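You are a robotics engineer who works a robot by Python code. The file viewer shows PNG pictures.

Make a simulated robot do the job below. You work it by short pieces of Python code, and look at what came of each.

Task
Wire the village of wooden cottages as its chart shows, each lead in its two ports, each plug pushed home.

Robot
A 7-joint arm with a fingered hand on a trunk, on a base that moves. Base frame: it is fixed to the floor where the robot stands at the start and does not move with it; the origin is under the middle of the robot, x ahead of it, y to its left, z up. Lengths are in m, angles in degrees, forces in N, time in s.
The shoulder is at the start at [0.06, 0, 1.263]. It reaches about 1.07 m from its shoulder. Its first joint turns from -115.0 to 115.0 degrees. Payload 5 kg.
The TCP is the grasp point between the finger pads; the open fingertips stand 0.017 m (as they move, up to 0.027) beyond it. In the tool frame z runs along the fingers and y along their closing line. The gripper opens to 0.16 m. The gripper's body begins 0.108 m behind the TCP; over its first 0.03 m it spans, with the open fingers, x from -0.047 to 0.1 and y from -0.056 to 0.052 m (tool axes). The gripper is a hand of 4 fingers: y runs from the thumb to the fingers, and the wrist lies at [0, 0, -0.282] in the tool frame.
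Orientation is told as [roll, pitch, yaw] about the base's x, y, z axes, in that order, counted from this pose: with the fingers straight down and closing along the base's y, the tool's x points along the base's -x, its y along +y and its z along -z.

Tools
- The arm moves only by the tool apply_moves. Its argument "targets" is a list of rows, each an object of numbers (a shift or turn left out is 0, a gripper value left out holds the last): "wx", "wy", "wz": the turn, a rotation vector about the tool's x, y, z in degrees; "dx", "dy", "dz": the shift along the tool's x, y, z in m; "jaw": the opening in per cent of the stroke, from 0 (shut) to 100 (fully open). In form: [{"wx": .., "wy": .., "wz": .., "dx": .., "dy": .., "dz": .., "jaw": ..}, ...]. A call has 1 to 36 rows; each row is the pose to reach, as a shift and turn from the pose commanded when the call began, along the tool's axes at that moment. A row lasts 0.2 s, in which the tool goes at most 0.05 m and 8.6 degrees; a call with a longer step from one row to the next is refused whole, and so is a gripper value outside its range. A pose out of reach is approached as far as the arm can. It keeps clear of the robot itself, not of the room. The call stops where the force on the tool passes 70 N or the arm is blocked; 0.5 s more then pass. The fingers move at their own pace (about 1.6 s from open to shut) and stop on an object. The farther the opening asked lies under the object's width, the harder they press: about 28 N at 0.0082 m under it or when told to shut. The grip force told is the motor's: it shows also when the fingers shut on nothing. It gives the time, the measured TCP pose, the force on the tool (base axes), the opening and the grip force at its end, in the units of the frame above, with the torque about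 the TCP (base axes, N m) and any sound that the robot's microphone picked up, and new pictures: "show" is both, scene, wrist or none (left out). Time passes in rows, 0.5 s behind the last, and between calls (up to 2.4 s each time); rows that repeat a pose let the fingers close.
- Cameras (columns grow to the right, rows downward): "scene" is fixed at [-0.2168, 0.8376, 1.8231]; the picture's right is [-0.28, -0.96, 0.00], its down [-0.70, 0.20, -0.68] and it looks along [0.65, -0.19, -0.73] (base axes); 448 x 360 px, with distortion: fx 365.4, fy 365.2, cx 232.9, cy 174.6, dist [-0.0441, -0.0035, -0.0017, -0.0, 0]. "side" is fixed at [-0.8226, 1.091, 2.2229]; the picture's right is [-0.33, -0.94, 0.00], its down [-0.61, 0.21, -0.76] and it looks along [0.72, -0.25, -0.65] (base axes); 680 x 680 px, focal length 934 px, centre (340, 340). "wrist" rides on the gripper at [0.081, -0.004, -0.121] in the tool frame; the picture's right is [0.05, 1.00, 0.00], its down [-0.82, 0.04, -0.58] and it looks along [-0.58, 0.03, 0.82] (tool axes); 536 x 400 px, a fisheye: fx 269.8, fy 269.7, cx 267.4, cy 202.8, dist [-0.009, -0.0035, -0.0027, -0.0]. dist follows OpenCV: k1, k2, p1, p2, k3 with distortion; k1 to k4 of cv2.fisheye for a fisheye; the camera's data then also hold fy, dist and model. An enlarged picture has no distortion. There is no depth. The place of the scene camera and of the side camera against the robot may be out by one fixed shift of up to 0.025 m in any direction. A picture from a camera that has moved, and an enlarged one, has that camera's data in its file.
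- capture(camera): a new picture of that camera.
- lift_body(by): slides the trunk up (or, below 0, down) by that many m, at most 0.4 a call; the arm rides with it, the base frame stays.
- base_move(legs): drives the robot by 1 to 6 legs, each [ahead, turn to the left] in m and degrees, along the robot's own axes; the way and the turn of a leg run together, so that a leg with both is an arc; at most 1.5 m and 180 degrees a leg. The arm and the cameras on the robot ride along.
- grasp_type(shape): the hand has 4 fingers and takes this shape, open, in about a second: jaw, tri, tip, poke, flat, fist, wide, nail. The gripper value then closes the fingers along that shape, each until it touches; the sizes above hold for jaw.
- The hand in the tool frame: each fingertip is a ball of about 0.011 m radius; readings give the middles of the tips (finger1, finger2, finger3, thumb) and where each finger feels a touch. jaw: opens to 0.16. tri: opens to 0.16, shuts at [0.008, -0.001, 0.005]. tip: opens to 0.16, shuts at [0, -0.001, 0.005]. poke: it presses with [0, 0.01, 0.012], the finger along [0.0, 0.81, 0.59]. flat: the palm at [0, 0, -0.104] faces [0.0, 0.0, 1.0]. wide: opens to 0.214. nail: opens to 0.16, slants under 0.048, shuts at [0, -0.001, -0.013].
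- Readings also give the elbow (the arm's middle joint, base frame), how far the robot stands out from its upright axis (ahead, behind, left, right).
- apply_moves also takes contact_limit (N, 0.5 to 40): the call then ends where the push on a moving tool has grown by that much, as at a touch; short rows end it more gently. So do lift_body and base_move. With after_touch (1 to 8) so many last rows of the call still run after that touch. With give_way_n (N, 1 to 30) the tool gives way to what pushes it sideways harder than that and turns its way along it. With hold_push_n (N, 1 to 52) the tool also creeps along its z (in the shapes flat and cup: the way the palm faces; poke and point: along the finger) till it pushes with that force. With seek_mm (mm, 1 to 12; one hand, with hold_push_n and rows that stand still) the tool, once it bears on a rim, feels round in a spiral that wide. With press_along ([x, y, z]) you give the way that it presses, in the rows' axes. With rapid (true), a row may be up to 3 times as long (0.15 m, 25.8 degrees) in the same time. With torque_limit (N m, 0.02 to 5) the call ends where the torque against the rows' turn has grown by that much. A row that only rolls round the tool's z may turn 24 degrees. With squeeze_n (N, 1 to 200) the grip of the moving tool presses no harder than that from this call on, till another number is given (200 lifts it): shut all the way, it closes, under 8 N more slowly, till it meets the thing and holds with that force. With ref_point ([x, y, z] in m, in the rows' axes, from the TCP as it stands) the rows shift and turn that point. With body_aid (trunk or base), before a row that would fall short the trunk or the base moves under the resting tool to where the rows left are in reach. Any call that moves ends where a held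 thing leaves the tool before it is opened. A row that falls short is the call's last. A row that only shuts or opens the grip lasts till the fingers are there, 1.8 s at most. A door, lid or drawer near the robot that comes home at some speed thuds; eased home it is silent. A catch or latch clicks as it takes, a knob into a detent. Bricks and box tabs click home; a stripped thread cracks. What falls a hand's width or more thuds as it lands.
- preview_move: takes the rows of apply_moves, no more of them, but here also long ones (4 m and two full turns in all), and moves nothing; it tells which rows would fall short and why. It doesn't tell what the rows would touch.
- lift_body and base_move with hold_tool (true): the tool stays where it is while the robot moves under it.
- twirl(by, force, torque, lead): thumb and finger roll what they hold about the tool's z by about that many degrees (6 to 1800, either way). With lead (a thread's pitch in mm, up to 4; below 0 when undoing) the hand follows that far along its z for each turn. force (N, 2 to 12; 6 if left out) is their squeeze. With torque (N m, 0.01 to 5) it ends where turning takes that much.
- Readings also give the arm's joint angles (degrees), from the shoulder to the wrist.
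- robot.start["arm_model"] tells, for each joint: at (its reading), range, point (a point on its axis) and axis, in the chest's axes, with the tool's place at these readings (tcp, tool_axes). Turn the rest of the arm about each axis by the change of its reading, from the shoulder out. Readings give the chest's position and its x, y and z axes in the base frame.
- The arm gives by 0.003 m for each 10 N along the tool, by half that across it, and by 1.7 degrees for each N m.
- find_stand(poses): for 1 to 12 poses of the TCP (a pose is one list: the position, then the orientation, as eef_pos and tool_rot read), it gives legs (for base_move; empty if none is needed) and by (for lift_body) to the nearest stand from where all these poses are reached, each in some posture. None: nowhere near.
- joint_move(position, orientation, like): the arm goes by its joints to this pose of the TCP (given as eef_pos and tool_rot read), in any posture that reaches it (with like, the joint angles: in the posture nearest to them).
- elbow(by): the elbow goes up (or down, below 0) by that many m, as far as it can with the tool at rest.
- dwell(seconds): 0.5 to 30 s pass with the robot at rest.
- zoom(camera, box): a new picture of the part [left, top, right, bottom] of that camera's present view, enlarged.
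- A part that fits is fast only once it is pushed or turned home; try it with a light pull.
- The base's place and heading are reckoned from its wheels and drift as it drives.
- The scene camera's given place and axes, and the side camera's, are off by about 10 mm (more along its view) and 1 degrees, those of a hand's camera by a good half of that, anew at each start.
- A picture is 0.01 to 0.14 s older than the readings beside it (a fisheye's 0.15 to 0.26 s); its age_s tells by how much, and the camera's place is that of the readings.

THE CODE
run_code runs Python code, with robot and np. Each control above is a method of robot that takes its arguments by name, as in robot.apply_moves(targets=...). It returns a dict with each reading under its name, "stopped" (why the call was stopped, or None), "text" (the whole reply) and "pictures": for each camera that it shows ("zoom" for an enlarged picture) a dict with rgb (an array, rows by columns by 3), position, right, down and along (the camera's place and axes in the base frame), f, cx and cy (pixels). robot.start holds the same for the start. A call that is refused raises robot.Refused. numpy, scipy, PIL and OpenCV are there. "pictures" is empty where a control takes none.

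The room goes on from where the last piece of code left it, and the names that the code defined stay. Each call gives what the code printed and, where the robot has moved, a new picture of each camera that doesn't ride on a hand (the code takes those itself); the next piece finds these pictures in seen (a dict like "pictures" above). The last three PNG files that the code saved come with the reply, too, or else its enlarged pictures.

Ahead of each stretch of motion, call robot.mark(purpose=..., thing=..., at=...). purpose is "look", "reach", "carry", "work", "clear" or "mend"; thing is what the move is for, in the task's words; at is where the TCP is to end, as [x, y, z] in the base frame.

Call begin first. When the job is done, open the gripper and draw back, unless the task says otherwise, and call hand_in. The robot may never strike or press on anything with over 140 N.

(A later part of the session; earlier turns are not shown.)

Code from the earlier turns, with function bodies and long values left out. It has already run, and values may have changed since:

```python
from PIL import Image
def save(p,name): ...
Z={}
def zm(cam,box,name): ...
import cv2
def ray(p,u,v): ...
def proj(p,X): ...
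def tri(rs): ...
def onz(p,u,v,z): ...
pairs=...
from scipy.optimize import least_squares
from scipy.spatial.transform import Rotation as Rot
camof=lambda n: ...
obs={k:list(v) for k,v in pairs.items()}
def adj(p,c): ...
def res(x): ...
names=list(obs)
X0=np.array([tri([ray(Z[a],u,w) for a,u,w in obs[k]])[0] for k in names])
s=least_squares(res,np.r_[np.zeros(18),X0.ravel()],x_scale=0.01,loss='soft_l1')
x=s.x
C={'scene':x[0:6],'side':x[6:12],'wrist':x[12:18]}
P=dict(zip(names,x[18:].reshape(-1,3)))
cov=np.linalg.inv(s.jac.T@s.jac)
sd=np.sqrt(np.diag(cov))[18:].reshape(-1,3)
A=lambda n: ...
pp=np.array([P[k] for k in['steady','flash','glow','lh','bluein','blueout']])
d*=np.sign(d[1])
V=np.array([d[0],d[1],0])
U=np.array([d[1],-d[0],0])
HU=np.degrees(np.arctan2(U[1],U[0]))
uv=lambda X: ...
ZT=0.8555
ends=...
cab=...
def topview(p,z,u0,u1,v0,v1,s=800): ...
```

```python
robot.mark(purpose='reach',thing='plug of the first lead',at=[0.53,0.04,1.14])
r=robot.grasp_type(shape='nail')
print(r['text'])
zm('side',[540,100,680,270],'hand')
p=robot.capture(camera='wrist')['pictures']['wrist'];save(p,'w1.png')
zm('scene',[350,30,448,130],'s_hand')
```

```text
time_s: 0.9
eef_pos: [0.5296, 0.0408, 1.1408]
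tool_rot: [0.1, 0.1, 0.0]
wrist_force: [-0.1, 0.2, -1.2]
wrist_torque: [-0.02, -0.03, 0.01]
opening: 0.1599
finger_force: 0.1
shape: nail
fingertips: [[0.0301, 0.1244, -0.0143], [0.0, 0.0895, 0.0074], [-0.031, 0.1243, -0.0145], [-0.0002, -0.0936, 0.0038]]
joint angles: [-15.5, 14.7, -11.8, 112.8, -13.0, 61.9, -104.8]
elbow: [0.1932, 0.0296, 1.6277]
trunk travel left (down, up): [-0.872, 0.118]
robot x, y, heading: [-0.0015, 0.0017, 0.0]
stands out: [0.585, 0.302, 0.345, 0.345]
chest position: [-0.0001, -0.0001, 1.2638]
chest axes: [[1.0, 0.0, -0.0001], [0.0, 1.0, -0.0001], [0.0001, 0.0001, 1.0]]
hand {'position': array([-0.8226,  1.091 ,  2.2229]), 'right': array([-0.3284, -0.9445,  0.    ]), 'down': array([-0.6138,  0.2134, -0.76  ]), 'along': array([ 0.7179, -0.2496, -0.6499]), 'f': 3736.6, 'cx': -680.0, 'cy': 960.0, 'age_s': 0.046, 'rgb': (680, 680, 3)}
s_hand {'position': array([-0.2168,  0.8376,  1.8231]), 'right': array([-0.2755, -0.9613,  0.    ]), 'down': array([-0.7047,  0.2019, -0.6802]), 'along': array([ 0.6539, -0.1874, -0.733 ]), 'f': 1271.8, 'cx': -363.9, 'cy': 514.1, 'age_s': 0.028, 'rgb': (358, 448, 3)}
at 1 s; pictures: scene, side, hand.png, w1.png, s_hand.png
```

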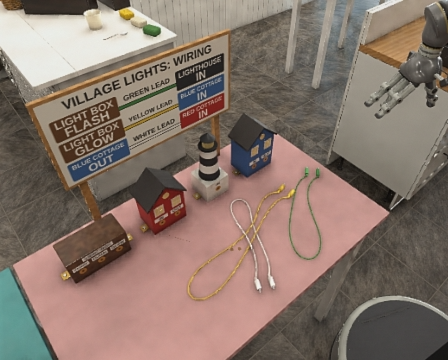

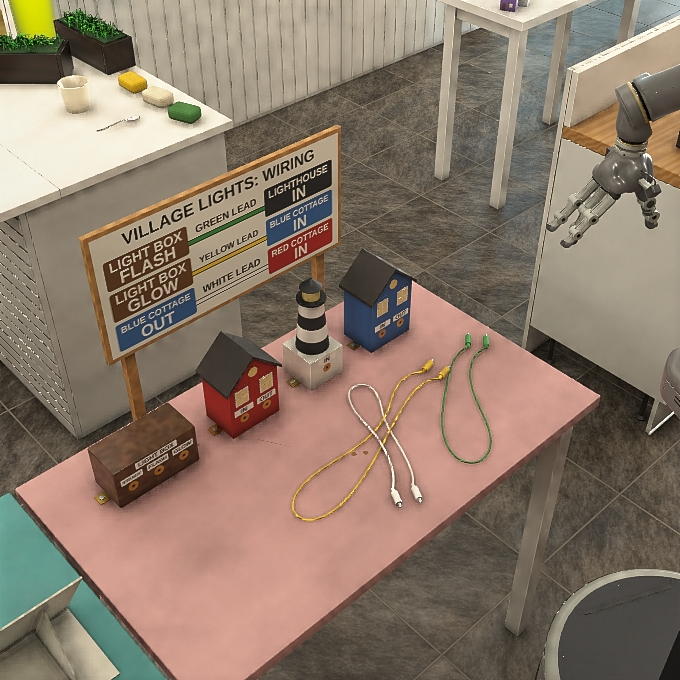

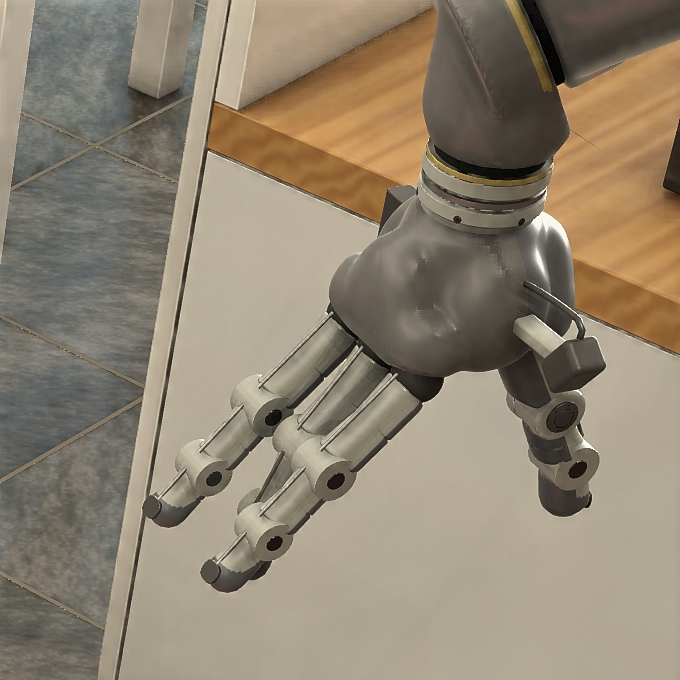

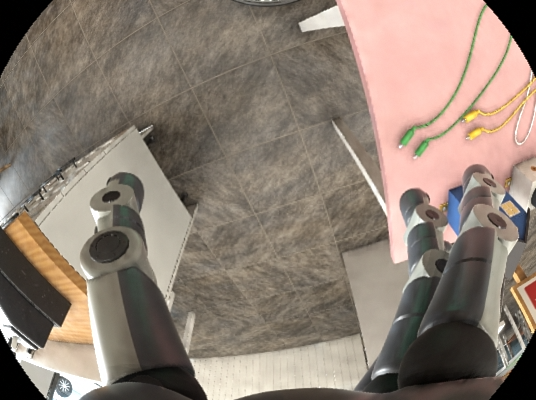

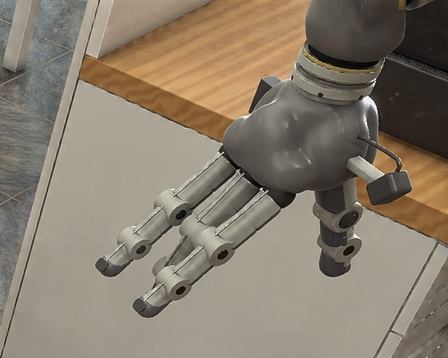

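```python
am=robot.start['arm_model'];Q0=np.array(am['at']);AX=np.array(am['axis']);PT=np.array(am['point']);RG=np.array(am['range'])
AX=AX/np.linalg.norm(AX,axis=1)[:,None]
R0=np.array(am['tool_axes']).T;T0=np.array(am['tcp'])
def fk(q):
    R=np.eye(3);t=np.zeros(3);ax=[];pt=[]
    for i in range(7):
        ax.append(R@AX[i]);pt.append(R@PT[i]+t)
        Ri=Rot.from_rotvec(AX[i]*np.radians(q[i]-Q0[i])).as_matrix()
        t=R@(PT[i]-Ri@PT[i])+t;R=R@Ri
    p=R@T0+t;ax=np.array(ax);pt=np.array(pt)
    J=np.vstack([np.cross(ax,p-pt).T,ax.T])
    return p,R@R0,J,pt
def ik(q,p,R,n=60):
    q=np.array(q,float)
    for i in range(n):
        pc,Rc,J,_=fk(q);e=np.r_[p-pc,Rot.from_matrix(R@Rc.T).as_rotvec()*0.3];J=J*np.r_[1,1,1,.3,.3,.3][:,None]
        if np.linalg.norm(e)<1e-4:break
        dq=J.T@np.linalg.solve(J@J.T+1e-4*np.eye(6),e);dq*=min(1,0.2/np.abs(dq).max());q+=np.degrees(dq)
    return q,np.linalg.norm(e)
ez=np.array([0,0,1.])
def Rplug(head,th=45,roll=0):
    # hand with camera ahead/on top, thumb on the plug's left; roll>0 raises the fingers' side
    h,t=np.radians([head,th]);a=np.array([np.cos(h),np.sin(h),0])
    z=np.sin(t)*a-np.cos(t)*ez;x=np.cos(t)*a+np.sin(t)*ez
    return Rot.from_rotvec(-a*np.radians(roll)).as_matrix()@np.c_[x,np.cross(z,x),z]
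print(Rplug(0,45,10))
key=[('w1',.464,.486,.87,153),('redin',.77,.585,.9,0),('y1',.674,.1765,.87,-75),('glow',.77,.733,.9,0),('y2',.636,.166,.87,-75),('bin',.77,.2,.9,0),('w2',.4455,.451,.87,153),('bout',.77,.145,.9,0),('g1',.673,.047,.87,-48),('lh',.77,.365,.9,0),('g2',.643,.02,.87,-48),('flash',.77,.79,.9,0)]
for bu,bv,hz in[(0,.42,1.264),(0,.42,1.36),(0,.35,1.264)]:
    print(bu,bv,hz);q=Q0.copy();last=np.array([.53+bu,.04+bv,1.14,180,0.]);b=np.array([bu,bv,hz])
    for k in key:
        tg=np.r_[k[1:],45.];m6=999;lo=q.copy();hi=q.copy()
        for s_ in np.linspace(0,1,25)[1:]:
            c=last+(tg-last)*s_;q,e=ik(q,c[:3]-b,Rplug(c[3],c[4]));lo=np.minimum(lo,q);hi=np.maximum(hi,q)
        print(k[0],np.round(q),round(e,4),'q5..7 lo',np.round(lo[4:]),'hi',np.round(hi[4:]));last=tg
zm('side',[355,400,415,460],'cross')
```

```text
[[ 0.7071  0.      0.7071]
 [ 0.1228 -0.9848 -0.1228]
 [ 0.6964  0.1736 -0.6964]]
0 0.42 1.264
w1 [  -2.   64.   -6.   89.   -1.   86. -107.] 0.0 q5..7 lo [ -13.   62. -107.] hi [  -1.   86. -103.]
redin [-35.  59. -21. 100. 184.  21. -74.] 0.0001 q5..7 lo [  -1.   21. -107.] hi [184.  86. -74.]
y1 [-37.  88. -61.  92. 236. -27. -31.] 0.0 q5..7 lo [184. -27. -74.] hi [236.  21. -31.]
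glow [-55.  68. -34.  87. 210.   4. -72.] 0.0 q5..7 lo [210. -27. -72.] hi [236.   4. -31.]
y2 [-37.  85. -58. 100. 238. -19. -39.] 0.0 q5..7 lo [210. -19. -72.] hi [238.   5. -39.]
bin [ 26.  58.   3.  96. 130.  25. -74.] 0.0 q5..7 lo [130. -19. -78.] hi [238.  30. -39.]
w2 [ 15.  63.  12.  92. -18.  80. -95.] 0.0 q5..7 lo [-18.  25. -95.] hi [130.  80. -62.]
bout [ 36.  61.  11.  91. 119.  20. -69.] 0.0001 q5..7 lo [-18.  20. -95.] hi [119.  81. -58.]
g1 [  5.  64. -25.  99. 188.  22. -71.] 0.0 q5..7 lo [119.  20. -76.] hi [188.  28. -69.]
lh [ -0.  55.  -8. 105. 155.  30. -81.] 0.0 q5..7 lo [155.  22. -81.] hi [188.  32. -71.]
g2 [ 10.  62. -23. 102. 182.  26. -72.] 0.0 q5..7 lo [155.  26. -81.] hi [182.  33. -72.]
flash [-63.  76. -44.  79. 235.  -7. -80.] 0.0 q5..7 lo [182.  -7. -86.] hi [235.  31. -72.]
0 0.42 1.36
w1 [  -0.   77.   -4.   79.   -0.   81. -105.] 0.0 q5..7 lo [ -13.   47. -105.] hi [   0.   81. -102.]
redin [ -23.   70.   -7.   92.  196.   30. -100.] 0.0 q5..7 lo [  -0.   30. -105.] hi [196.  81. -82.]
y1 [  -6.   77.  -15.   83.  279.   36. -134.] 0.0 q5..7 lo [ 196.   27. -134.] hi [279.  36. -99.]
glow [ -41.   75.  -14.   79.  235.   19. -116.] 0.0 q5..7 lo [ 235.   19. -134.] hi [ 279.   36. -112.]
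y2 [  -8.   75.  -18.   91.  272.   31. -122.] 0.0 q5..7 lo [ 235.   19. -122.] hi [ 272.   31. -107.]
bin [ 26.  71.   3.  88. 135.  29. -83.] 0.0 q5..7 lo [ 135.   23. -122.] hi [272.  35. -83.]
w2 [   9.   75.    5.   83.  -11.   76. -100.] 0.0 q5..7 lo [ -11.   29. -100.] hi [135.  77. -70.]
bout [ 35.  73.   9.  83. 125.  24. -80.] 0.0 q5..7 lo [ -11.   24. -100.] hi [125.  78. -66.]
g1 [ 11.  75. -18.  91. 196.  28. -83.] 0.0 q5..7 lo [125.  24. -85.] hi [196.  32. -80.]
lh [  3.  68.  -4.  97. 160.  35. -90.] 0.0 q5..7 lo [160.  28. -90.] hi [196.  38. -83.]
g2 [ 16.  74. -16.  94. 188.  31. -82.] 0.0 q5..7 lo [160.  31. -90.] hi [188.  39. -82.]
flash [ -47.   79.  -18.   71.  263.   17. -137.] 0.0 q5..7 lo [ 188.   17. -137.] hi [263.  39. -82.]
0 0.35 1.264
w1 [  -7.   64.   -4.   88.    2.   84. -101.] 0.0 q5..7 lo [ -13.   62. -105.] hi [   2.   84. -100.]
redin [-44.  62. -26.  95. 195.  14. -74.] 0.0 q5..7 lo [   2.   14. -101.] hi [195.  84. -74.]
y1 [-46.  90. -64.  93. 237. -33. -22.] 0.0 q5..7 lo [195. -33. -74.] hi [237.  14. -22.]
glow [-64.  76. -44.  77. 221.  -8. -65.] 0.0 q5..7 lo [221. -33. -65.] hi [237.  -8. -22.]
y2 [-47.  88. -61. 101. 239. -27. -29.] 0.0 q5..7 lo [221. -27. -65.] hi [239.  -8. -29.]
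bin [ 13.  56.  -5. 101. 140.  29. -76.] 0.0 q5..7 lo [140. -27. -77.] hi [239.  31. -29.]
w2 [  5.  63.   8.  93.  -9.  78. -94.] 0.0 q5..7 lo [ -9.  29. -94.] hi [140.  78. -71.]
bout [ 22.  58.   0.  97. 131.  27. -73.] 0.0 q5..7 lo [ -9.  27. -94.] hi [131.  78. -68.]
g1 [ -5.  63. -27. 104. 196.  22. -71.] 0.0 q5..7 lo [131.  22. -76.] hi [196.  31. -71.]
lh [-11.  56. -11. 105. 165.  29. -80.] 0.0 q5..7 lo [165.  22. -80.] hi [196.  31. -71.]
g2 [ -0.  62. -25. 108. 190.  27. -71.] 0.0 q5..7 lo [165.  27. -80.] hi [190.  33. -71.]
flash [-70.  86. -58.  67. 241. -22. -62.] 0.0 q5..7 lo [190. -22. -83.] hi [241.  29. -62.]
cross {'position': array([-0.8226,  1.091 ,  2.2229]), 'right': array([-0.3284, -0.9445,  0.    ]), 'down': array([-0.6138,  0.2134, -0.76  ]), 'along': array([ 0.7179, -0.2496, -0.6499]), 'f': 10586.9, 'cx': -170.0, 'cy': -680.0, 'age_s': 0.046, 'rgb': (680, 680, 3)}
at 1 s; pictures: cross.png
```

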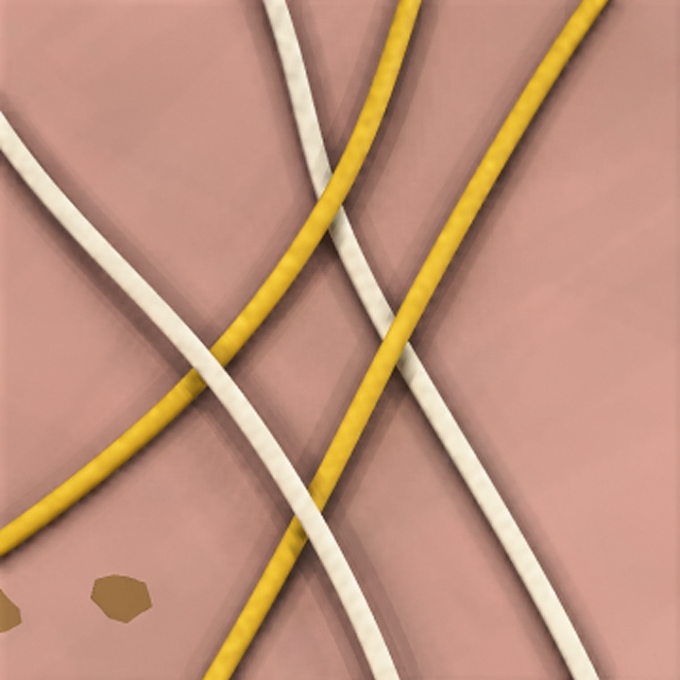

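```python
def sweep(bu,bv,hz,q6s,order,verbose=True):
    b=np.array([bu,bv,hz])
    k=order[0]
    out=[]
    for seed in ([0,65,0,90,-130,-85,s7] for s7 in(-150,-60,30,120)):
        for s5 in(-130,130):
            sd=list(seed);sd[4]=s5
            q,e=ik(sd,np.array(k[1:4])-b,Rplug(k[4],45),200)
            q=(q+180)%360-180
            if e<1e-3 and q[5]<0 and abs(q[2])<30:out.append(q)
    out.sort(key=lambda q:abs(q[2]));q=out[0];print('start',np.round(q));last=np.r_[k[1:],45.]
    for k in order[1:]:
        tg=np.r_[k[1:],45.];lo=q.copy();hi=q.copy()
        for s_ in np.linspace(0,1,25)[1:]:
            c=last+(tg-last)*s_;q,e=ik(q,c[:3]-b,Rplug(c[3],c[4]));lo=np.minimum(lo,q);hi=np.maximum(hi,q)
        print(k[0],np.round(q),round(e,4),'q5..7 lo',np.round(lo[4:]),'hi',np.round(hi[4:]));last=tg
for bu,bv,hz in[(0,.42,1.264),(0,.48,1.36)]:
    print(bu,bv,hz);sweep(bu,bv,hz,-1,key)
```

```text
0 0.42 1.264
start [  -1.   64.   -4.   89. -133.  -85.  124.]
redin [-28.  57. -13. 100.  27. -23.  98.] 0.0001 q5..7 lo [-133.  -85.   98.] hi [ 27. -23. 135.]
y1 [-41.  95. -69.  92.  57.  35. 124.] 0.0 q5..7 lo [ 27. -23.  98.] hi [ 69.  35. 124.]
glow [-53.  67. -30.  87.  53.  -6.  87.] 0.0 q5..7 lo [53. -7. 87.] hi [ 69.  35. 124.]
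y2 [-42.  92. -65. 100.  64.  28. 118.] 0.0 q5..7 lo [53. -8. 87.] hi [ 73.  28. 118.]
bin [ 35.  59.  14.  96. -29. -20.  99.] 0.0 q5..7 lo [-29. -30.  88.] hi [ 81.  28. 118.]
w2 [ 49.  89.  62.  92. -79. 100. -64.] 0.0 q5..7 lo [-83. -20. -64.] hi [-29. 100. 104.]
bout [ 42.  62.  18.  91. -46. -15. 108.] 0.0 q5..7 lo [-86. -15. -64.] hi [-46. 100. 110.]
g1 [  9.  62. -20.  99.  27. -23. 109.] 0.0 q5..7 lo [-46. -27. 107.] hi [ 27. -15. 109.]
lh [  6.  55.  -1. 105.  -4. -29. 104.] 0.0 q5..7 lo [ -4. -31. 104.] hi [ 27. -23. 109.]
g2 [ 15.  61. -17. 102.  22. -27. 111.] 0.0 q5..7 lo [ -4. -33. 104.] hi [ 22. -27. 111.]
flash [-67.  79. -51.  79.  72.  12.  80.] 0.0 q5..7 lo [ 22. -34.  76.] hi [ 74.  12. 111.]
0 0.48 1.36
start [   4.   77.   -7.   78. -135.  -83.  118.]
redin [ -9.  68.   3.  95.  27. -35.  88.] 0.0 q5..7 lo [-135.  -84.   88.] hi [ 27. -33. 132.]
y1 [  2.  77. -12.  81. 109. -36.  65.] 0.0 q5..7 lo [ 27. -38.  65.] hi [109. -31.  93.]
glow [-29.  72.  -3.  85.  52. -28.  77.] 0.0 q5..7 lo [ 52. -36.  65.] hi [109. -28.  88.]
y2 [ -0.  75. -16.  89. 100. -31.  74.] 0.0 q5..7 lo [ 52. -37.  74.] hi [100. -28.  92.]
bin [ 41.  74.  17.  83. -40. -19. 101.] 0.0001 q5..7 lo [-40. -34.  74.] hi [100. -19. 101.]
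w2 [  19.   77.   10.   81. -157.  -79.  126.] 0.0 q5..7 lo [-157.  -81.  101.] hi [-40. -12. 146.]
bout [ 51.  79.  26.  76. -64. -10. 109.] 0.0 q5..7 lo [-157.  -82.  109.] hi [-64. -10. 149.]
g1 [ 20.  76. -14.  85.  25. -25. 106.] 0.0 q5..7 lo [-64. -28. 104.] hi [ 25. -10. 109.]
lh [ 15.  69.   3.  95.  -8. -33. 101.] 0.0 q5..7 lo [ -8. -35. 101.] hi [ 25. -25. 106.]
g2 [ 26.  75. -12.  87.  20. -28. 107.] 0.0 q5..7 lo [ -8. -37. 101.] hi [ 20. -28. 107.]
flash [-38.  74.  -9.  79.  66. -23.  70.] 0.0001 q5..7 lo [ 20. -42.  70.] hi [ 66. -23. 107.]
at 1 s; pictures: none, as the robot has not moved
```

```python
robot.mark(purpose='reach',thing='white lead plug (stand before the table)',at=list(map(float,0.53*U+0.48*V+1.23*ez)))
r=robot.grasp_type(shape='tip')
r=robot.lift_body(by=0.09);print(r['stopped'],r['eef_pos'])
r=robot.base_move(legs=[[0,124],[0.37,0],[0.12,-100]])
print(r['text'])
p=robot.capture(camera='wrist')['pictures']['wrist'];Z['wA']=p;save(p,'wA.png')
```

```text
None [0.5291, 0.0419, 1.2302]
time_s: 15.4
eef_pos: [0.3133, 0.6666, 1.2303]
tool_rot: [0.1, -0.1, 22.3]
wrist_force: [0.3, 0.0, 0.7]
wrist_torque: [-0.01, 0.0, -0.02]
opening: 0.1599
finger_force: 0.1
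shape: tip
fingertips: [[0.0299, 0.1241, -0.0153], [0.0006, 0.0899, 0.0061], [-0.0305, 0.1251, -0.015], [-0.0002, -0.0936, 0.0038]]
joint angles: [-15.4, 14.5, -11.6, 112.8, -13.1, 62.1, -104.8]
elbow: [0.0098, 0.5251, 1.7184]
trunk travel left (down, up): [-0.962, 0.028]
robot x, y, heading: [-0.1576, 0.4216, 22.5]
stands out: [0.584, 0.302, 0.345, 0.345]
chest position: [-0.1587, 0.4278, 1.3528]
chest axes: [[0.9253, 0.3791, 0.0002], [-0.3791, 0.9253, -0.0001], [-0.0002, 0.0, 1.0]]
at 15 s; pictures: scene, side, wA.png
```

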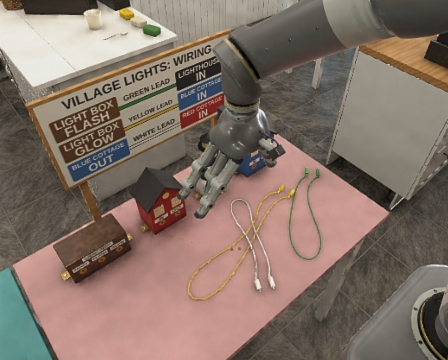

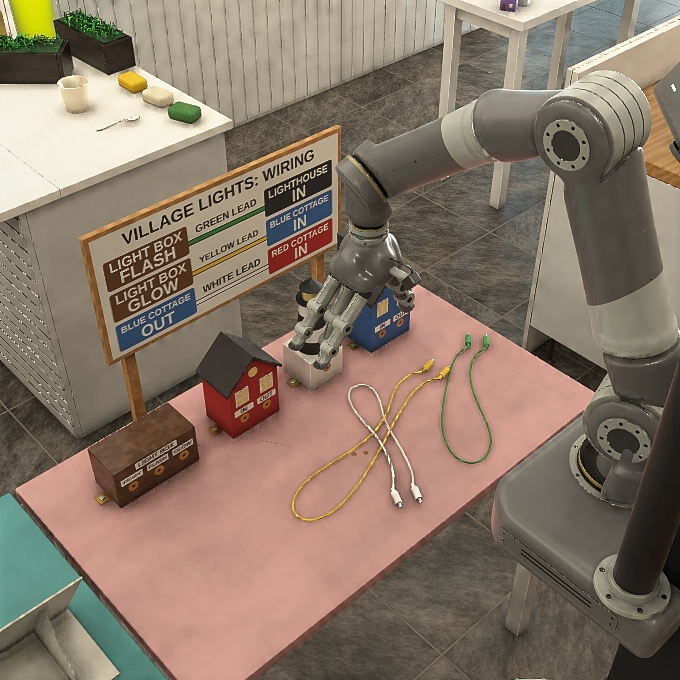

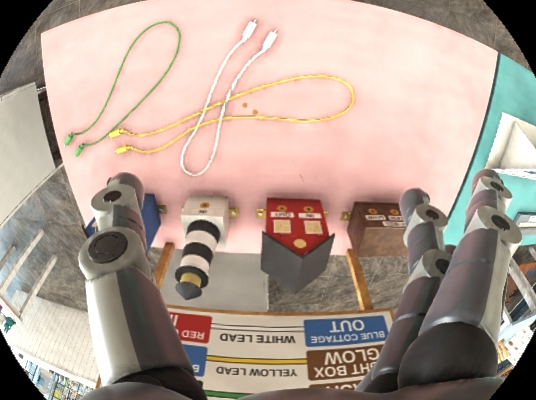

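```python
zm('wrist',[220,5,300,85],'wA1')
zm('wrist',[250,180,340,270],'wA2')
zm('wrist',[55,105,145,175],'wA3')
```

```text
wA1 {'position': array([0.2423, 0.6318, 1.3516]), 'right': array([-0.427 ,  0.9042, -0.0005]), 'down': array([0.738 , 0.3488, 0.5776]), 'along': array([ 0.5226,  0.2462, -0.8163]), 'f': 1177.4, 'cx': 309.1, 'cy': 1086.7, 'age_s': 0.173, 'rgb': (536, 536, 3)}
wA2 {'position': array([0.2423, 0.6318, 1.3516]), 'right': array([-0.427 ,  0.9042, -0.0005]), 'down': array([0.738 , 0.3488, 0.5776]), 'along': array([ 0.5226,  0.2462, -0.8163]), 'f': 1540.3, 'cx': 101.2, 'cy': 133.4, 'age_s': 0.173, 'rgb': (536, 536, 3)}
wA3 {'position': array([0.2423, 0.6318, 1.3516]), 'right': array([-0.427 ,  0.9042, -0.0005]), 'down': array([0.738 , 0.3488, 0.5776]), 'along': array([ 0.5226,  0.2462, -0.8163]), 'f': 895.5, 'cx': 975.3, 'cy': 542.3, 'age_s': 0.173, 'rgb': (536, 536, 3)}
at 15 s; pictures: wA1.png, wA2.png, wA3.png
```

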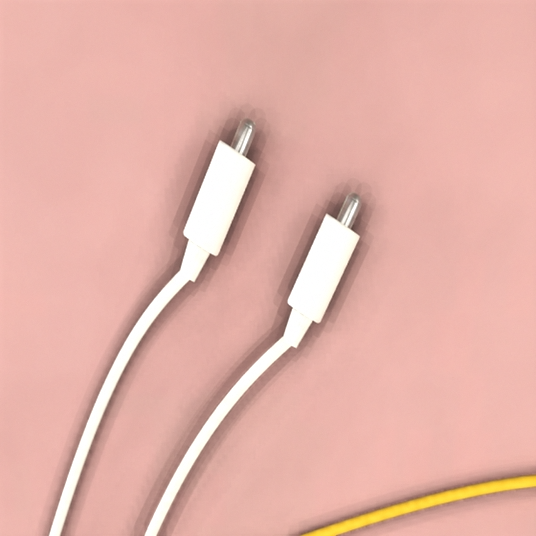

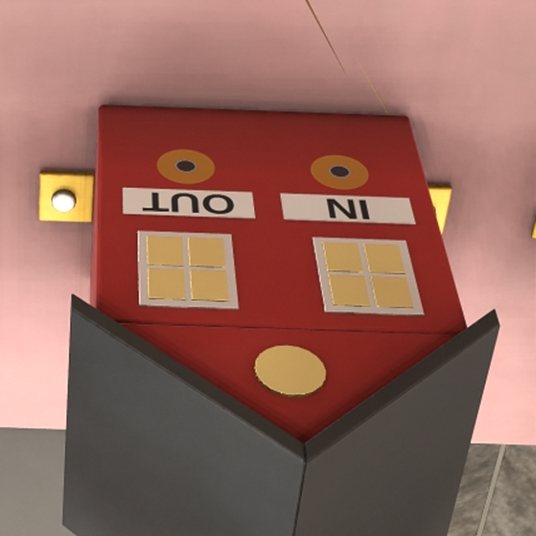

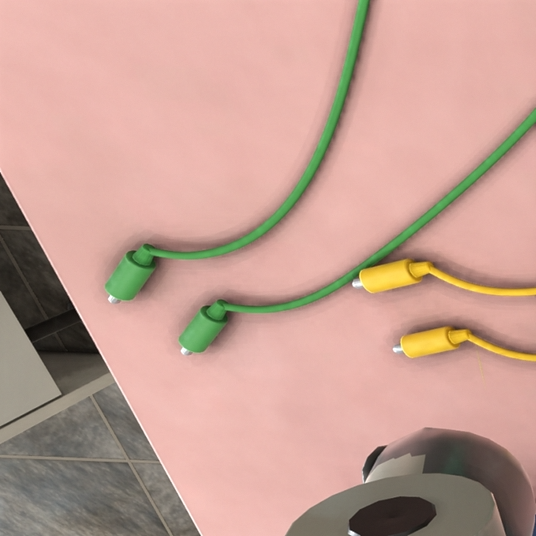

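```python
zm('wrist',[165,175,245,255],'wA4')
zm('wrist',[335,175,415,255],'wA5')
print(Z['wA']['position'],Z['wA']['along'])
```

```text
wA4 {'position': array([0.2423, 0.6318, 1.3516]), 'right': array([-0.427 ,  0.9042, -0.0005]), 'down': array([0.738 , 0.3488, 0.5776]), 'along': array([ 0.5226,  0.2462, -0.8163]), 'f': 1666.3, 'cx': 674.7, 'cy': 186.6, 'age_s': 0.173, 'rgb': (536, 536, 3)}
wA5 {'position': array([0.2423, 0.6318, 1.3516]), 'right': array([-0.427 ,  0.9042, -0.0005]), 'down': array([0.738 , 0.3488, 0.5776]), 'along': array([ 0.5226,  0.2462, -0.8163]), 'f': 1470.2, 'cx': -377.1, 'cy': 191.1, 'age_s': 0.173, 'rgb': (536, 536, 3)}
[0.2423 0.6318 1.3516] [ 0.5226  0.2462 -0.8163]
at 15 s; pictures: wA4.png, wA5.png
```

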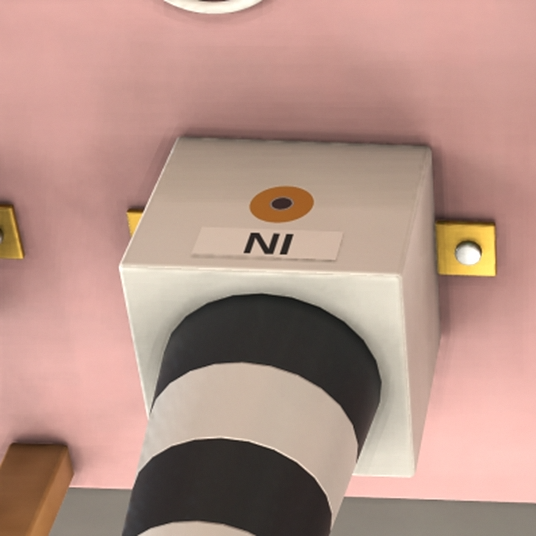

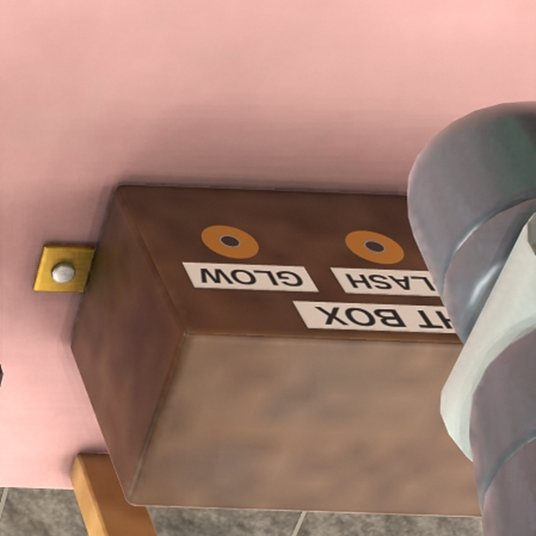

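```python
obs['w1'].append(('wA1',324,268));obs['w2'].append(('wA1',219,199))
obs['redin'].append(('wA2',340,171.5));obs['redout'].append(('wA2',185.7,166));obs['rwin'].append(('wA2',290.5,370))
obs['g2'].append(('wA3',130,276));obs['g1'].append(('wA3',203,329));obs['y2'].append(('wA3',388,276.5));obs['y1'].append(('wA3',427,342))
obs['lh'].append(('wA4',281.7,203.5));obs['lhtr'].append(('wA4',121,265))
obs['glow'].append(('wA5',230,241.5));obs['flash'].append(('wA5',374.5,246.5))
obs['screwlh'].append(('wA4',468,252.5))
obs['lhtl']=[('blue',161,450),('wA4',402,274)]
obs['lhbl']=[('blue',165,569),('wA4',431,146)]
obs['boxbr']=[('box',580,387),('s_box',351,195),('wA5',118,185)]
obs['redbr']=[('red',539,513),('wA2',100,105)]
obs['screwlhR']=[('w0b',301,256),('wA',176.5,211)]
obs.pop('screwlhR')
def camof(n):
    if n.startswith('s_') or n=='scene':return 'scene'
    if n.startswith('w'):return 'wrist'
    return 'side'
def adjw(p,c,e=None):
    Rc=np.c_[p['right'],p['down'],p['along']]
    u_,_,vt=np.linalg.svd(Rc);Rc=u_@vt
    q=dict(p);q['position']=p['position']+Rc@c[:3];R=Rc@Rot.from_rotvec(c[3:]).as_matrix()
    if e is not None:
        Re=Rot.from_rotvec(e[3:]).as_matrix();R=Re@R;q['position']=q['position']+e[:3]
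    q['right'],q['down'],q['along']=R.T
    return q
shot=lambda n:n[:2]
GROUPS=[['g1','g2','y1','y2','w1','w2'],['screwbox','screwblue','screwlh','screwred'],['corner','stain','bluebl','lhbl','boxbr','redbr'],['steady','flash','glow'],['redin','redout'],['bluein','blueout']]
def solve(verbose=True):
    global C,P,E,U,V,HU,ZT
    names=list(obs);shots=sorted({shot(a) for k in obs for a,_,_ in obs[k] if camof(a)=='wrist'})
    X0=np.array([P[k] if k in P else tri([ray(Z[a],u,w) for a,u,w in obs[k]])[0] for k in names]);ns=len(shots)
    def unpack(x):
        return {'scene':x[0:6],'side':x[6:12],'wrist':x[12:18]},dict(zip(shots,x[18:18+6*ns].reshape(-1,6))),dict(zip(names,x[18+6*ns:].reshape(-1,3)))
    used={a for k in obs for a,_,_ in obs[k]}
    def res(x):
        C,E,P=unpack(x);r=[]
        cam={a:(adjw(Z[a],C['wrist'],E[shot(a)]) if camof(a)=='wrist' else adj(Z[a],C[camof(a)])) for a in used}
        for k in names:
            for a,u,w in obs[k]:
                r+=list((proj(cam[a],P[k])-[u,w])/(1.0 if k in('steady','flash','glow','redin','redout','lh','bluein','blueout') else 2.0))
        for c,(sp,sr) in {'scene':(.02,1.2),'side':(.02,1.2),'wrist':(.004,.5)}.items():
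            r+=list(C[c][:3]/sp)+list(C[c][3:]/np.radians(sr))
        for s_ in shots:
            sg=np.r_[.02,.02,.0005,np.radians([.1,.1,2])] if s_=='w0' else np.r_[.0005,.0005,.0005,np.radians([.1,.1,.1])]
            r+=list(E[s_]/sg)
        for grp in GROUPS:
            zs=np.array([P[g][2] for g in grp]);r+=list((zs-zs.mean())/0.0007)
        r.append((P['g1'][2]-P['stain'][2]-0.0067)/0.001)
        r+=extra(P)
        return np.array(r)
    s=least_squares(res,np.r_[np.zeros(18+6*ns),X0.ravel()],x_scale=0.01,loss='soft_l1')
    C,E,P=unpack(s.x)
    pp=np.array([P[k] for k in['steady','flash','glow','redin','redout','lh','bluein','blueout']])
    d=np.linalg.svd(pp[:,:2]-pp[:,:2].mean(0))[2][0];d*=np.sign(d[1])
    V=np.array([d[0],d[1],0]);U=np.array([d[1],-d[0],0]);HU=np.degrees(np.arctan2(U[1],U[0]))
    ZT=np.mean([P[g][2] for g in GROUPS[2]])
    print('cost',s.cost,'HU',HU,'ZT',ZT)
    for c in C:print(c,C[c][:3],np.degrees(C[c][3:]))
    for c in E:print(c,E[c][:3],np.degrees(E[c][3:]))
    if verbose:
        sd=np.sqrt(np.diag(np.linalg.inv(s.jac.T@s.jac)))[18+6*ns:].reshape(-1,3)
        for k,e in zip(names,sd):print(k,uv(P[k]),np.round(e*1000,1),[tuple(np.round(proj(A(a),P[k])-[u,w],1).tolist()) for a,u,w in obs[k]])
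extra=lambda P:[]
def A(n):
    return adjw(Z[n],C['wrist'],E.get(shot(n))) if camof(n)=='wrist' else adj(Z[n],C[camof(n)])
solve()
```

```text
cost 13.068955270002906 HU 23.2880850533915 ZT 0.851743223096825
scene [ 0.0149  0.008  -0.0093] [-0.4819 -0.9036 -0.8658]
side [0.0088 0.0125 0.0065] [ 0.3117 -0.258   0.0235]
wrist [-0.0002 -0.0007 -0.0006] [ 0.2093 -0.0097 -0.5001]
w0 [ 0.0162 -0.0094  0.    ] [-0.0064  0.007  -1.2583]
wA [-0. -0. -0.] [-0.0024 -0.0006  0.0141]
steady [0.8077 0.848  0.8912] [6.9 7.4 7.9] [(0.0, 0.0), (-0.0, -0.1)]
flash [0.8077 0.7906 0.8911] [6.8 6.9 7.8] [(0.0, 0.0), (0.2, 0.0), (0.1, 0.2)]
glow [0.8077 0.7333 0.8913] [6.7 6.5 7.8] [(-0.2, 0.1), (0.3, 0.1), (-0.1, 0.0)]
redin [0.8075 0.5845 0.8915] [6.8 5.7 7.7] [(-0.2, -0.1), (0.2, -0.1), (-0.0, -0.2)]
redout [0.8077 0.5271 0.8914] [6.9 5.5 7.6] [(0.2, -0.2), (-2.6, 0.2), (-0.0, -0.1)]
lh [0.8071 0.3621 0.8922] [7.5 5.4 7.6] [(0.3, 0.0), (0.1, -0.2), (-0.1, -0.2), (0.2, 0.2)]
bluein [0.8076 0.1971 0.8916] [8.3 6.2 7.5] [(-0.1, -0.1), (0.3, 0.6), (0.0, 0.1)]
blueout [0.808  0.1394 0.8916] [8.8 6.6 7.6] [(0.1, -0.1), (-0.4, 0.2)]
screwbox [0.8545 0.8949 0.8552] [7.8 8.1 8.4] [(-0.2, 0.0), (0.3, 0.0)]
g1 [0.6879 0.0415 0.8582] [8.6 7.3 7.9] [(-0.4, 1.0), (0.9, -0.5), (-1.0, 0.9)]
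g2 [0.6575 0.0148 0.8582] [8.4 7.6 7.9] [(-0.8, 1.0), (0.7, 0.1), (-0.8, 1.5), (-1.1, 0.1)]
y1 [0.6891 0.1716 0.858 ] [7.5 6.1 7.9] [(0.5, -1.4), (0.1, -0.2), (0.0, -0.1), (2.4, -1.0)]
y2 [0.6507 0.1615 0.8578] [7.3 6.2 7.9] [(0.5, -1.5), (0.7, -1.2), (0.7, 0.3), (2.2, -1.3)]
w1 [0.4737 0.4865 0.8583] [4.8 4.4 7.9] [(-0.3, 1.2), (-0.2, 1.5), (-0.7, 0.3)]
w2 [0.4561 0.4505 0.8582] [4.8 4.5 7.9] [(-0.7, 0.1), (-0.1, 0.6), (-0.4, -0.1)]
screwblue [0.8551 0.2405 0.8552] [9.2 6.3 8.4] [(0.2, 0.1), (-0.6, -0.3)]
screwlh [0.8542 0.42   0.8552] [8.1 5.7 8.4] [(1.1, 1.1), (-0.8, 0.7), (-0.1, 1.3)]
screwred [0.8548 0.6294 0.8552] [7.7 6.2 8.4] [(0.3, -0.2), (-1.1, 0.3)]
corner [ 0.383  -0.0346  0.8517] [7.5 9.  8. ] [(0.2, -3.6), (0.6, 0.6), (0.4, -0.1)]
bwin [0.8065 0.1681 1.0145] [8.3 6.3 6.2] [(0.1, 0.3), (-0.1, -0.9), (0.0, 0.0)]
rwin [0.8063 0.5557 0.9995] [6.7 5.5 6.7] [(0.1, -0.0), (-0.4, -0.1), (-0.0, -0.1)]
stain [0.6003 0.4456 0.8516] [5.9 4.7 7.9] [(0.0, -0.7), (-0.1, -0.2), (0.3, -0.5)]
bluebl [0.8088 0.2286 0.8519] [8.3 6.1 8. ] [(-0.2, 0.1), (-0.4, 0.7), (-0.7, -0.3)]
lhtr [0.808  0.3174 0.9274] [7.7 5.5 7.2] [(-0.4, -0.1), (0.2, -3.0), (0.0, 0.3), (0.1, -0.7)]
lhtl [0.8068 0.408  0.9288] [7.5 5.4 7.6] [(0.2, 0.3), (0.0, 0.3)]
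lhbl [0.8084 0.4074 0.8518] [7.5 5.4 8. ] [(-0.6, 0.5), (-0.5, -0.1)]
boxbr [0.8095 0.7005 0.8517] [6.9 6.3 8. ] [(-0.3, 0.1), (0.3, -1.6), (0.2, -0.5)]
redbr [0.8087 0.4952 0.8517] [7.2 5.5 8. ] [(-0.1, -0.1), (-0.0, -0.1)]
at 15 s; pictures: none, as the robot has not moved
```

```python
Rref=np.diag([-1.,1,-1])
rpy2R=lambda a:Rot.from_euler('xyz',a,degrees=True).as_matrix()@Rref
R2rpy=lambda R:Rot.from_matrix(R@Rref.T).as_euler('xyz',degrees=True)
last=r
def chest(r):return np.array(r['chest position']),np.array(r['chest axes']).T
cp,cR=chest(last);print(cR)
q=np.array(last['joint angles']);pp_,RR,_,_=fk(q);print(cp+cR@pp_,last['eef_pos'],cp+cR.T@pp_)
zc=ZT+0.0067
for k,pts in {'w1':[(356,194),(342,224),(305,313),(291,345)],'w2':[(249,119),(237,151),(202,247),(189,280)]}.items():
    Q=np.array([onz(A('wA1'),*a,zc) for a in pts]);dd=Q[0]-Q[3]
    print(k,Q,np.linalg.norm(np.diff(Q,axis=0),axis=1),np.degrees(np.arctan2(dd[1],dd[0])))
```

```text
[[ 0.9253 -0.3791 -0.0002]
 [ 0.3791  0.9253  0.    ]
 [ 0.0002 -0.0001  1.    ]]
[0.3149 0.6675 1.2313] [0.3133, 0.6666, 1.2303] [0.3469 0.2663 1.2311]
w1 [[0.2197 0.635  0.8584]
 [0.229  0.6344 0.8584]
 [0.2571 0.634  0.8584]
 [0.2678 0.6336 0.8584]] [0.0093 0.0281 0.0107] 178.35757262056515
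w2 [[0.2175 0.5949 0.8584]
 [0.2266 0.5947 0.8584]
 [0.2554 0.5942 0.8584]
 [0.2659 0.5938 0.8584]] [0.0092 0.0287 0.0105] 178.64527188035981
at 15 s; pictures: none, as the robot has not moved
```

```python
hd=178.4;a=np.array([np.cos(np.radians(hd)),np.sin(np.radians(hd)),0])
front=np.array([0.229,0.6344,zc]);pinch=front-0.017*a
Rg=Rplug(hd,45,5)
pre=pinch+0.085*ez-0.02*a
best=None
for q3 in(-20,-10,0,10,20):
    qq,e=ik([-q3,70,q3,85,-133,-83,122],cR.T@(pre-cp),cR.T@Rg,200);print(np.round(qq),e)
    if q3==0:qg=qq
for s_ in np.linspace(0,1,11):
    qq=q+(qg-q)*s_;p_,R_,_,pt=fk(qq);p_=cp+cR@p_;R_=cR@R_
    tips=np.array([uv(p_+R_@t) for t in([0,.135,0],[0,-.106,0],[.1,0,-.12])])
    print(round(s_,1),uv(p_),tips.ravel())
print(R2rpy(Rg))
```

```text
[   3.   67.   -5.   85. -134.  -86.  116.] 1.2931477663832886e-06
[   4.   67.   -4.   85. -135.  -86.  116.] 6.587962057140543e-07
[   4.   67.   -3.   85. -136.  -86.  117.] 3.703090674104649e-05
[   5.   67.   -2.   85. -137.  -86.  117.] 5.954966636622108e-05
[   6.   67.   -1.   85. -138.  -85.  118.] 5.799681353369957e-07
0.0 [0.5531 0.4886 1.2313] [0.5555 0.6235 1.2314 0.5513 0.3826 1.2312 0.4531 0.4903 1.3513]
0.1 [0.6306 0.4262 1.2145] [0.6515 0.5575 1.1913 0.6143 0.323  1.2327 0.5108 0.4617 1.3082]
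0.2 [0.7087 0.3948 1.2081] [0.742  0.5229 1.1813 0.6825 0.2943 1.2291 0.5732 0.4428 1.2691]
0.3 [0.7766 0.397  1.1992] [0.8118 0.5264 1.1842 0.749  0.2953 1.2111 0.6307 0.4407 1.2338]
0.4 [0.823  0.4269 1.1785] [0.8496 0.5591 1.1843 0.8021 0.3231 1.1739 0.6711 0.4565 1.1999]
0.5 [0.8383 0.4726 1.1424] [0.8522 0.6033 1.1733 0.8273 0.37   1.1181 0.6843 0.4833 1.1666]
0.6 [0.8175 0.519  1.0937] [0.8245 0.6421 1.1487 0.8119 0.4224 1.0505 0.6677 0.5084 1.1366]
0.7 [0.762  0.5513 1.0402] [0.7754 0.665  1.1117 0.7515 0.462  0.984  0.6281 0.5203 1.1143]
0.8 [0.6802 0.5578 0.9918] [0.7116 0.6673 1.0642 0.6555 0.4718 0.935  0.5792 0.5136 1.1025]
0.9 [0.5855 0.5327 0.9577] [0.6361 0.6466 1.0097 0.5458 0.4434 0.9169 0.5346 0.4907 1.0993]
1.0 [0.4946 0.4766 0.9435] [0.5512 0.5986 0.9552 0.4502 0.3808 0.9342 0.5018 0.4584 1.0984]
[ 7.0532 44.7824  3.3811]
at 15 s; pictures: none, as the robot has not moved
```

```python
mid=pinch+0.29*ez-0.03*a
Rm=Rplug(hd,5,0)
qg,e=ik([0,35,0,105,-150,-55,110],cR.T@(mid-cp),cR.T@Rm,200);print(np.round(qg),e)
for s_ in np.linspace(0,1,11):
    qq=q+(qg-q)*s_;p_,R_,_,pt=fk(qq);p_=cp+cR@p_;R_=cR@R_
    tips=np.array([uv(p_+R_@t) for t in([0,.135,0],[0,-.106,0],[.1,0,-.12])])
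    print(round(s_,1),uv(p_),tips.ravel())
qq=qg
for s_ in np.linspace(0,1,6):
    qq,e=ik(qq,cR.T@(mid+(pre-mid)*s_-cp),cR.T@Rplug(hd,5+40*s_,5*s_));print(np.round(qq))
```

```text
[  -9.   19.   -8.  122. -160.  -52.  124.] 3.374204421712399e-05
0.0 [0.5531 0.4886 1.2313] [0.5555 0.6235 1.2314 0.5513 0.3826 1.2312 0.4531 0.4903 1.3513]
0.1 [0.598  0.4259 1.2328] [0.6201 0.5568 1.2078 0.5806 0.3232 1.2525 0.4809 0.4641 1.3289]
0.2 [0.6489 0.3912 1.2484] [0.6863 0.5169 1.2167 0.6195 0.2924 1.2733 0.5171 0.4463 1.3117]
0.3 [0.6965 0.3872 1.2668] [0.7402 0.5128 1.2434 0.6621 0.2887 1.2852 0.5545 0.443  1.3005]
0.4 [0.7311 0.4102 1.2781] [0.7706 0.5391 1.2715 0.7001 0.309  1.2833 0.5827 0.4565 1.2931]
0.5 [0.7448 0.4503 1.2757] [0.7734 0.5816 1.2889 0.7223 0.3472 1.2654 0.5923 0.4824 1.2865]
0.6 [0.7329 0.494  1.258 ] [0.7517 0.6238 1.2896 0.7181 0.392  1.2331 0.5791 0.511  1.2795]
0.7 [0.6957 0.5271 1.2281] [0.7131 0.6533 1.2725 0.682  0.4279 1.1932 0.5463 0.5316 1.2736]
0.8 [0.6383 0.5379 1.1935] [0.6649 0.662  1.2395 0.6174 0.4404 1.1573 0.5028 0.5381 1.2712]
0.9 [0.5704 0.5197 1.1637] [0.6125 0.644  1.1951 0.5373 0.422  1.1391 0.4591 0.5299 1.2729]
1.0 [0.5037 0.4724 1.1485] [0.5606 0.5948 1.1485 0.4591 0.3762 1.1485 0.4229 0.5099 1.2767]
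[  -9.   19.   -8.  122. -160.  -52.  124.]
[  -5.   27.   -6.  117. -153.  -56.  119.]
[  -1.   37.   -4.  111. -149.  -61.  116.]
[   2.   46.   -2.  104. -145.  -68.  115.]
[   5.   56.   -1.   96. -142.  -76.  116.]
[   7.   67.    1.   85. -140.  -85.  119.]
at 15 s; pictures: none, as the robot has not moved
```

```python
from scipy.spatial.transform import Slerp
LOG=[]
def upd(r):
    global last
    last=r;LOG.append(r);return r
def pose(r=None):
    r=r or last
    return np.array(r['eef_pos']),rpy2R(r['tool_rot'])
def rows_for(path,jaws=None):
    # path: list of (p,R) in base frame -> rows relative to commanded pose CMD
    p0,R0_=CMD;rows=[]
    for i,(p,R) in enumerate(path):
        d=R0_.T@(p-p0);w=np.degrees(Rot.from_matrix(R0_.T@R).as_rotvec())
        row=dict(dx=d[0],dy=d[1],dz=d[2],wx=w[0],wy=w[1],wz=w[2])
        if jaws is not None and jaws[i] is not None:row['jaw']=jaws[i]
        rows.append({k:float(v) for k,v in row.items()})
    return rows
def brief(r):
    print('t',r['time_s'],'stop',r['stopped'],'uvz',uv(np.array(r['eef_pos'])),'rot',r['tool_rot'],'F(uvz)',uv(np.array(r['wrist_force'])).round(1),'open',r['opening'],'grip',r['finger_force'],'q',r['joint angles'])
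mid=pinch+0.26*ez-0.03*a;Rm=Rplug(hd,15,0)
qg,e=ik([0,35,0,105,-150,-55,110],cR.T@(mid-cp),cR.T@Rm,200);print(qg)
robot.mark(purpose='reach',thing='left plug of the white lead',at=list(map(float,pinch)))
r=upd(robot.joint_move(position=list(map(float,mid)),orientation=list(map(float,R2rpy(Rm))),like=list(map(float,qg))))
print(r['text']);print(mid,R2rpy(Rm))
CMD=(mid,Rm)
ss=np.linspace(0,1,11)[1:];ss=0.5*(ss+(3*ss**2-2*ss**3))
path=[(mid+(pre-mid)*s_,Rplug(hd,15+30*s_,5*s_)) for s_ in ss]
rows=rows_for(path,[15]*len(path))
print(robot.preview_move(targets=rows)['text'])
```

```text
[  -3.8778   27.7852   -5.1468  114.5451 -153.2006  -61.0054  121.9125]
time_s: 22.2
eef_pos: [0.2755, 0.6318, 1.1195]
tool_rot: [0.0, 14.9, -1.6]
wrist_force: [0.4, -0.4, 0.1]
wrist_torque: [-0.01, 0.0, 0.01]
opening: 0.1599
finger_force: 0.1
shape: tip
fingertips: [[0.0299, 0.1241, -0.0153], [0.0006, 0.0899, 0.0061], [-0.0305, 0.1251, -0.015], [-0.0002, -0.0936, 0.0038]]
joint angles: [-7.3, 27.9, -9.0, 114.6, -150.9, -61.3, 120.1]
elbow: [0.0868, 0.5508, 1.6745]
trunk travel left (down, up): [-0.962, 0.028]
robot x, y, heading: [-0.1577, 0.4216, 22.5]
stands out: [0.607, 0.302, 0.345, 0.345]
chest position: [-0.1585, 0.4281, 1.3529]
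chest axes: [[0.9253, 0.3792, 0.0], [-0.3792, 0.9253, -0.0002], [-0.0001, 0.0002, 1.0]]
[0.276  0.6331 1.1184] [ 0.  15.  -1.6]
every row is in reach
fingertips at the last pose, as now bent (base frame): [[0.259, 0.755, 0.986], [0.264, 0.723, 0.947], [0.301, 0.758, 0.944], [0.261, 0.541, 0.933]]
at 22 s; pictures: scene, side
```

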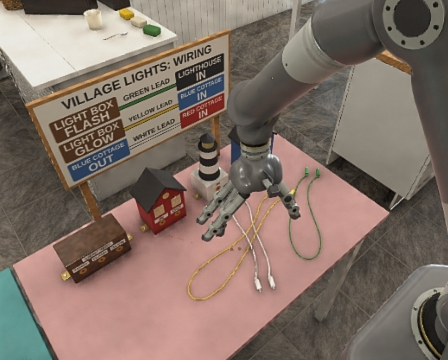

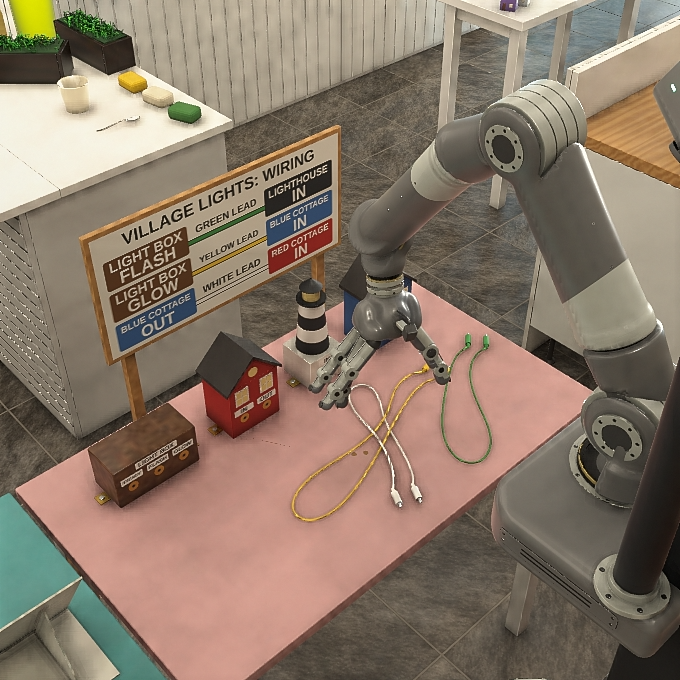

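```python
Z['wB']=robot.capture(camera='wrist')['pictures']['wrist'];save(Z['wB'],'wB.png')
def zat(cam,X,half,name,base=None,quiet=True):
    b=base or {'side':'side','scene':'scene'}[cam]
    c=proj(A(b),X);H,W=Z[b]['rgb'].shape[:2]
    hx=half;hy=half*(0.8 if cam=='scene' else 1)
    x0=int(np.clip(round(c[0]-hx),0,W-2*hx));y0=int(np.clip(round(c[1]-hy),0,H-2*hy))
    p=robot.zoom(camera=cam,box=[x0,y0,int(x0+2*hx),int(y0+2*hy)])['pictures']['zoom'];Z[name]=p;save(p,name+'.png');return p
zat('wrist',(P['w1']+P['w2'])/2,45,'wB1','wB')
zat('wrist',(P['redin']+P['redout'])/2,45,'wB2','wB')
zat('wrist',P['lh'],40,'wB3','wB')
zat('wrist',P['stain'],40,'wB4','wB')
r=upd(robot.apply_moves(targets=rows));CMD=path[-1];brief(r);print(r['fingertips'],CMD[0])
Z['wC']=robot.capture(camera='wrist')['pictures']['wrist'];save(Z['wC'],'wC.png')
zat('wrist',(P['w1']+P['w2'])/2,55,'wC1','wC')
def sheet(ns,out,cols=2):
    ims=[np.asarray(Z[n]['rgb']).astype('uint8') for n in ns];h=max(i.shape[0] for i in ims);w=max(i.shape[1] for i in ims)
    rws=(len(ims)+cols-1)//cols;S=np.zeros((h*rws,w*cols,3),'uint8')
    for i,im in enumerate(ims):S[i//cols*h:i//cols*h+im.shape[0],i%cols*w:i%cols*w+im.shape[1]]=im
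    Image.fromarray(S).save(out)
sheet(['wB1','wB2','wB3','wB4'],'sh.png')
sheet(['wB','wC'],'sh2.png');save(Z['wC1'],'wC1.png')
```

```text
t 24.8 stop None uvz [0.4943 0.4761 0.9435] rot [6.7, 44.6, 3.2] F(uvz) [-0.1  0.5  0. ] open 0.028 grip 9.1 q [6.0, 66.3, -0.6, 85.6, -138.2, -85.3, 118.4]
[[0.0304, 0.1232, -0.0132], [-0.0005, 0.0169, 0.0034], [-0.029, 0.1232, -0.0129], [-0.0003, -0.0279, 0.0034]] [0.266  0.6334 0.9434]
at 25 s; pictures: scene, side, sh.png, sh2.png, wC1.png
```

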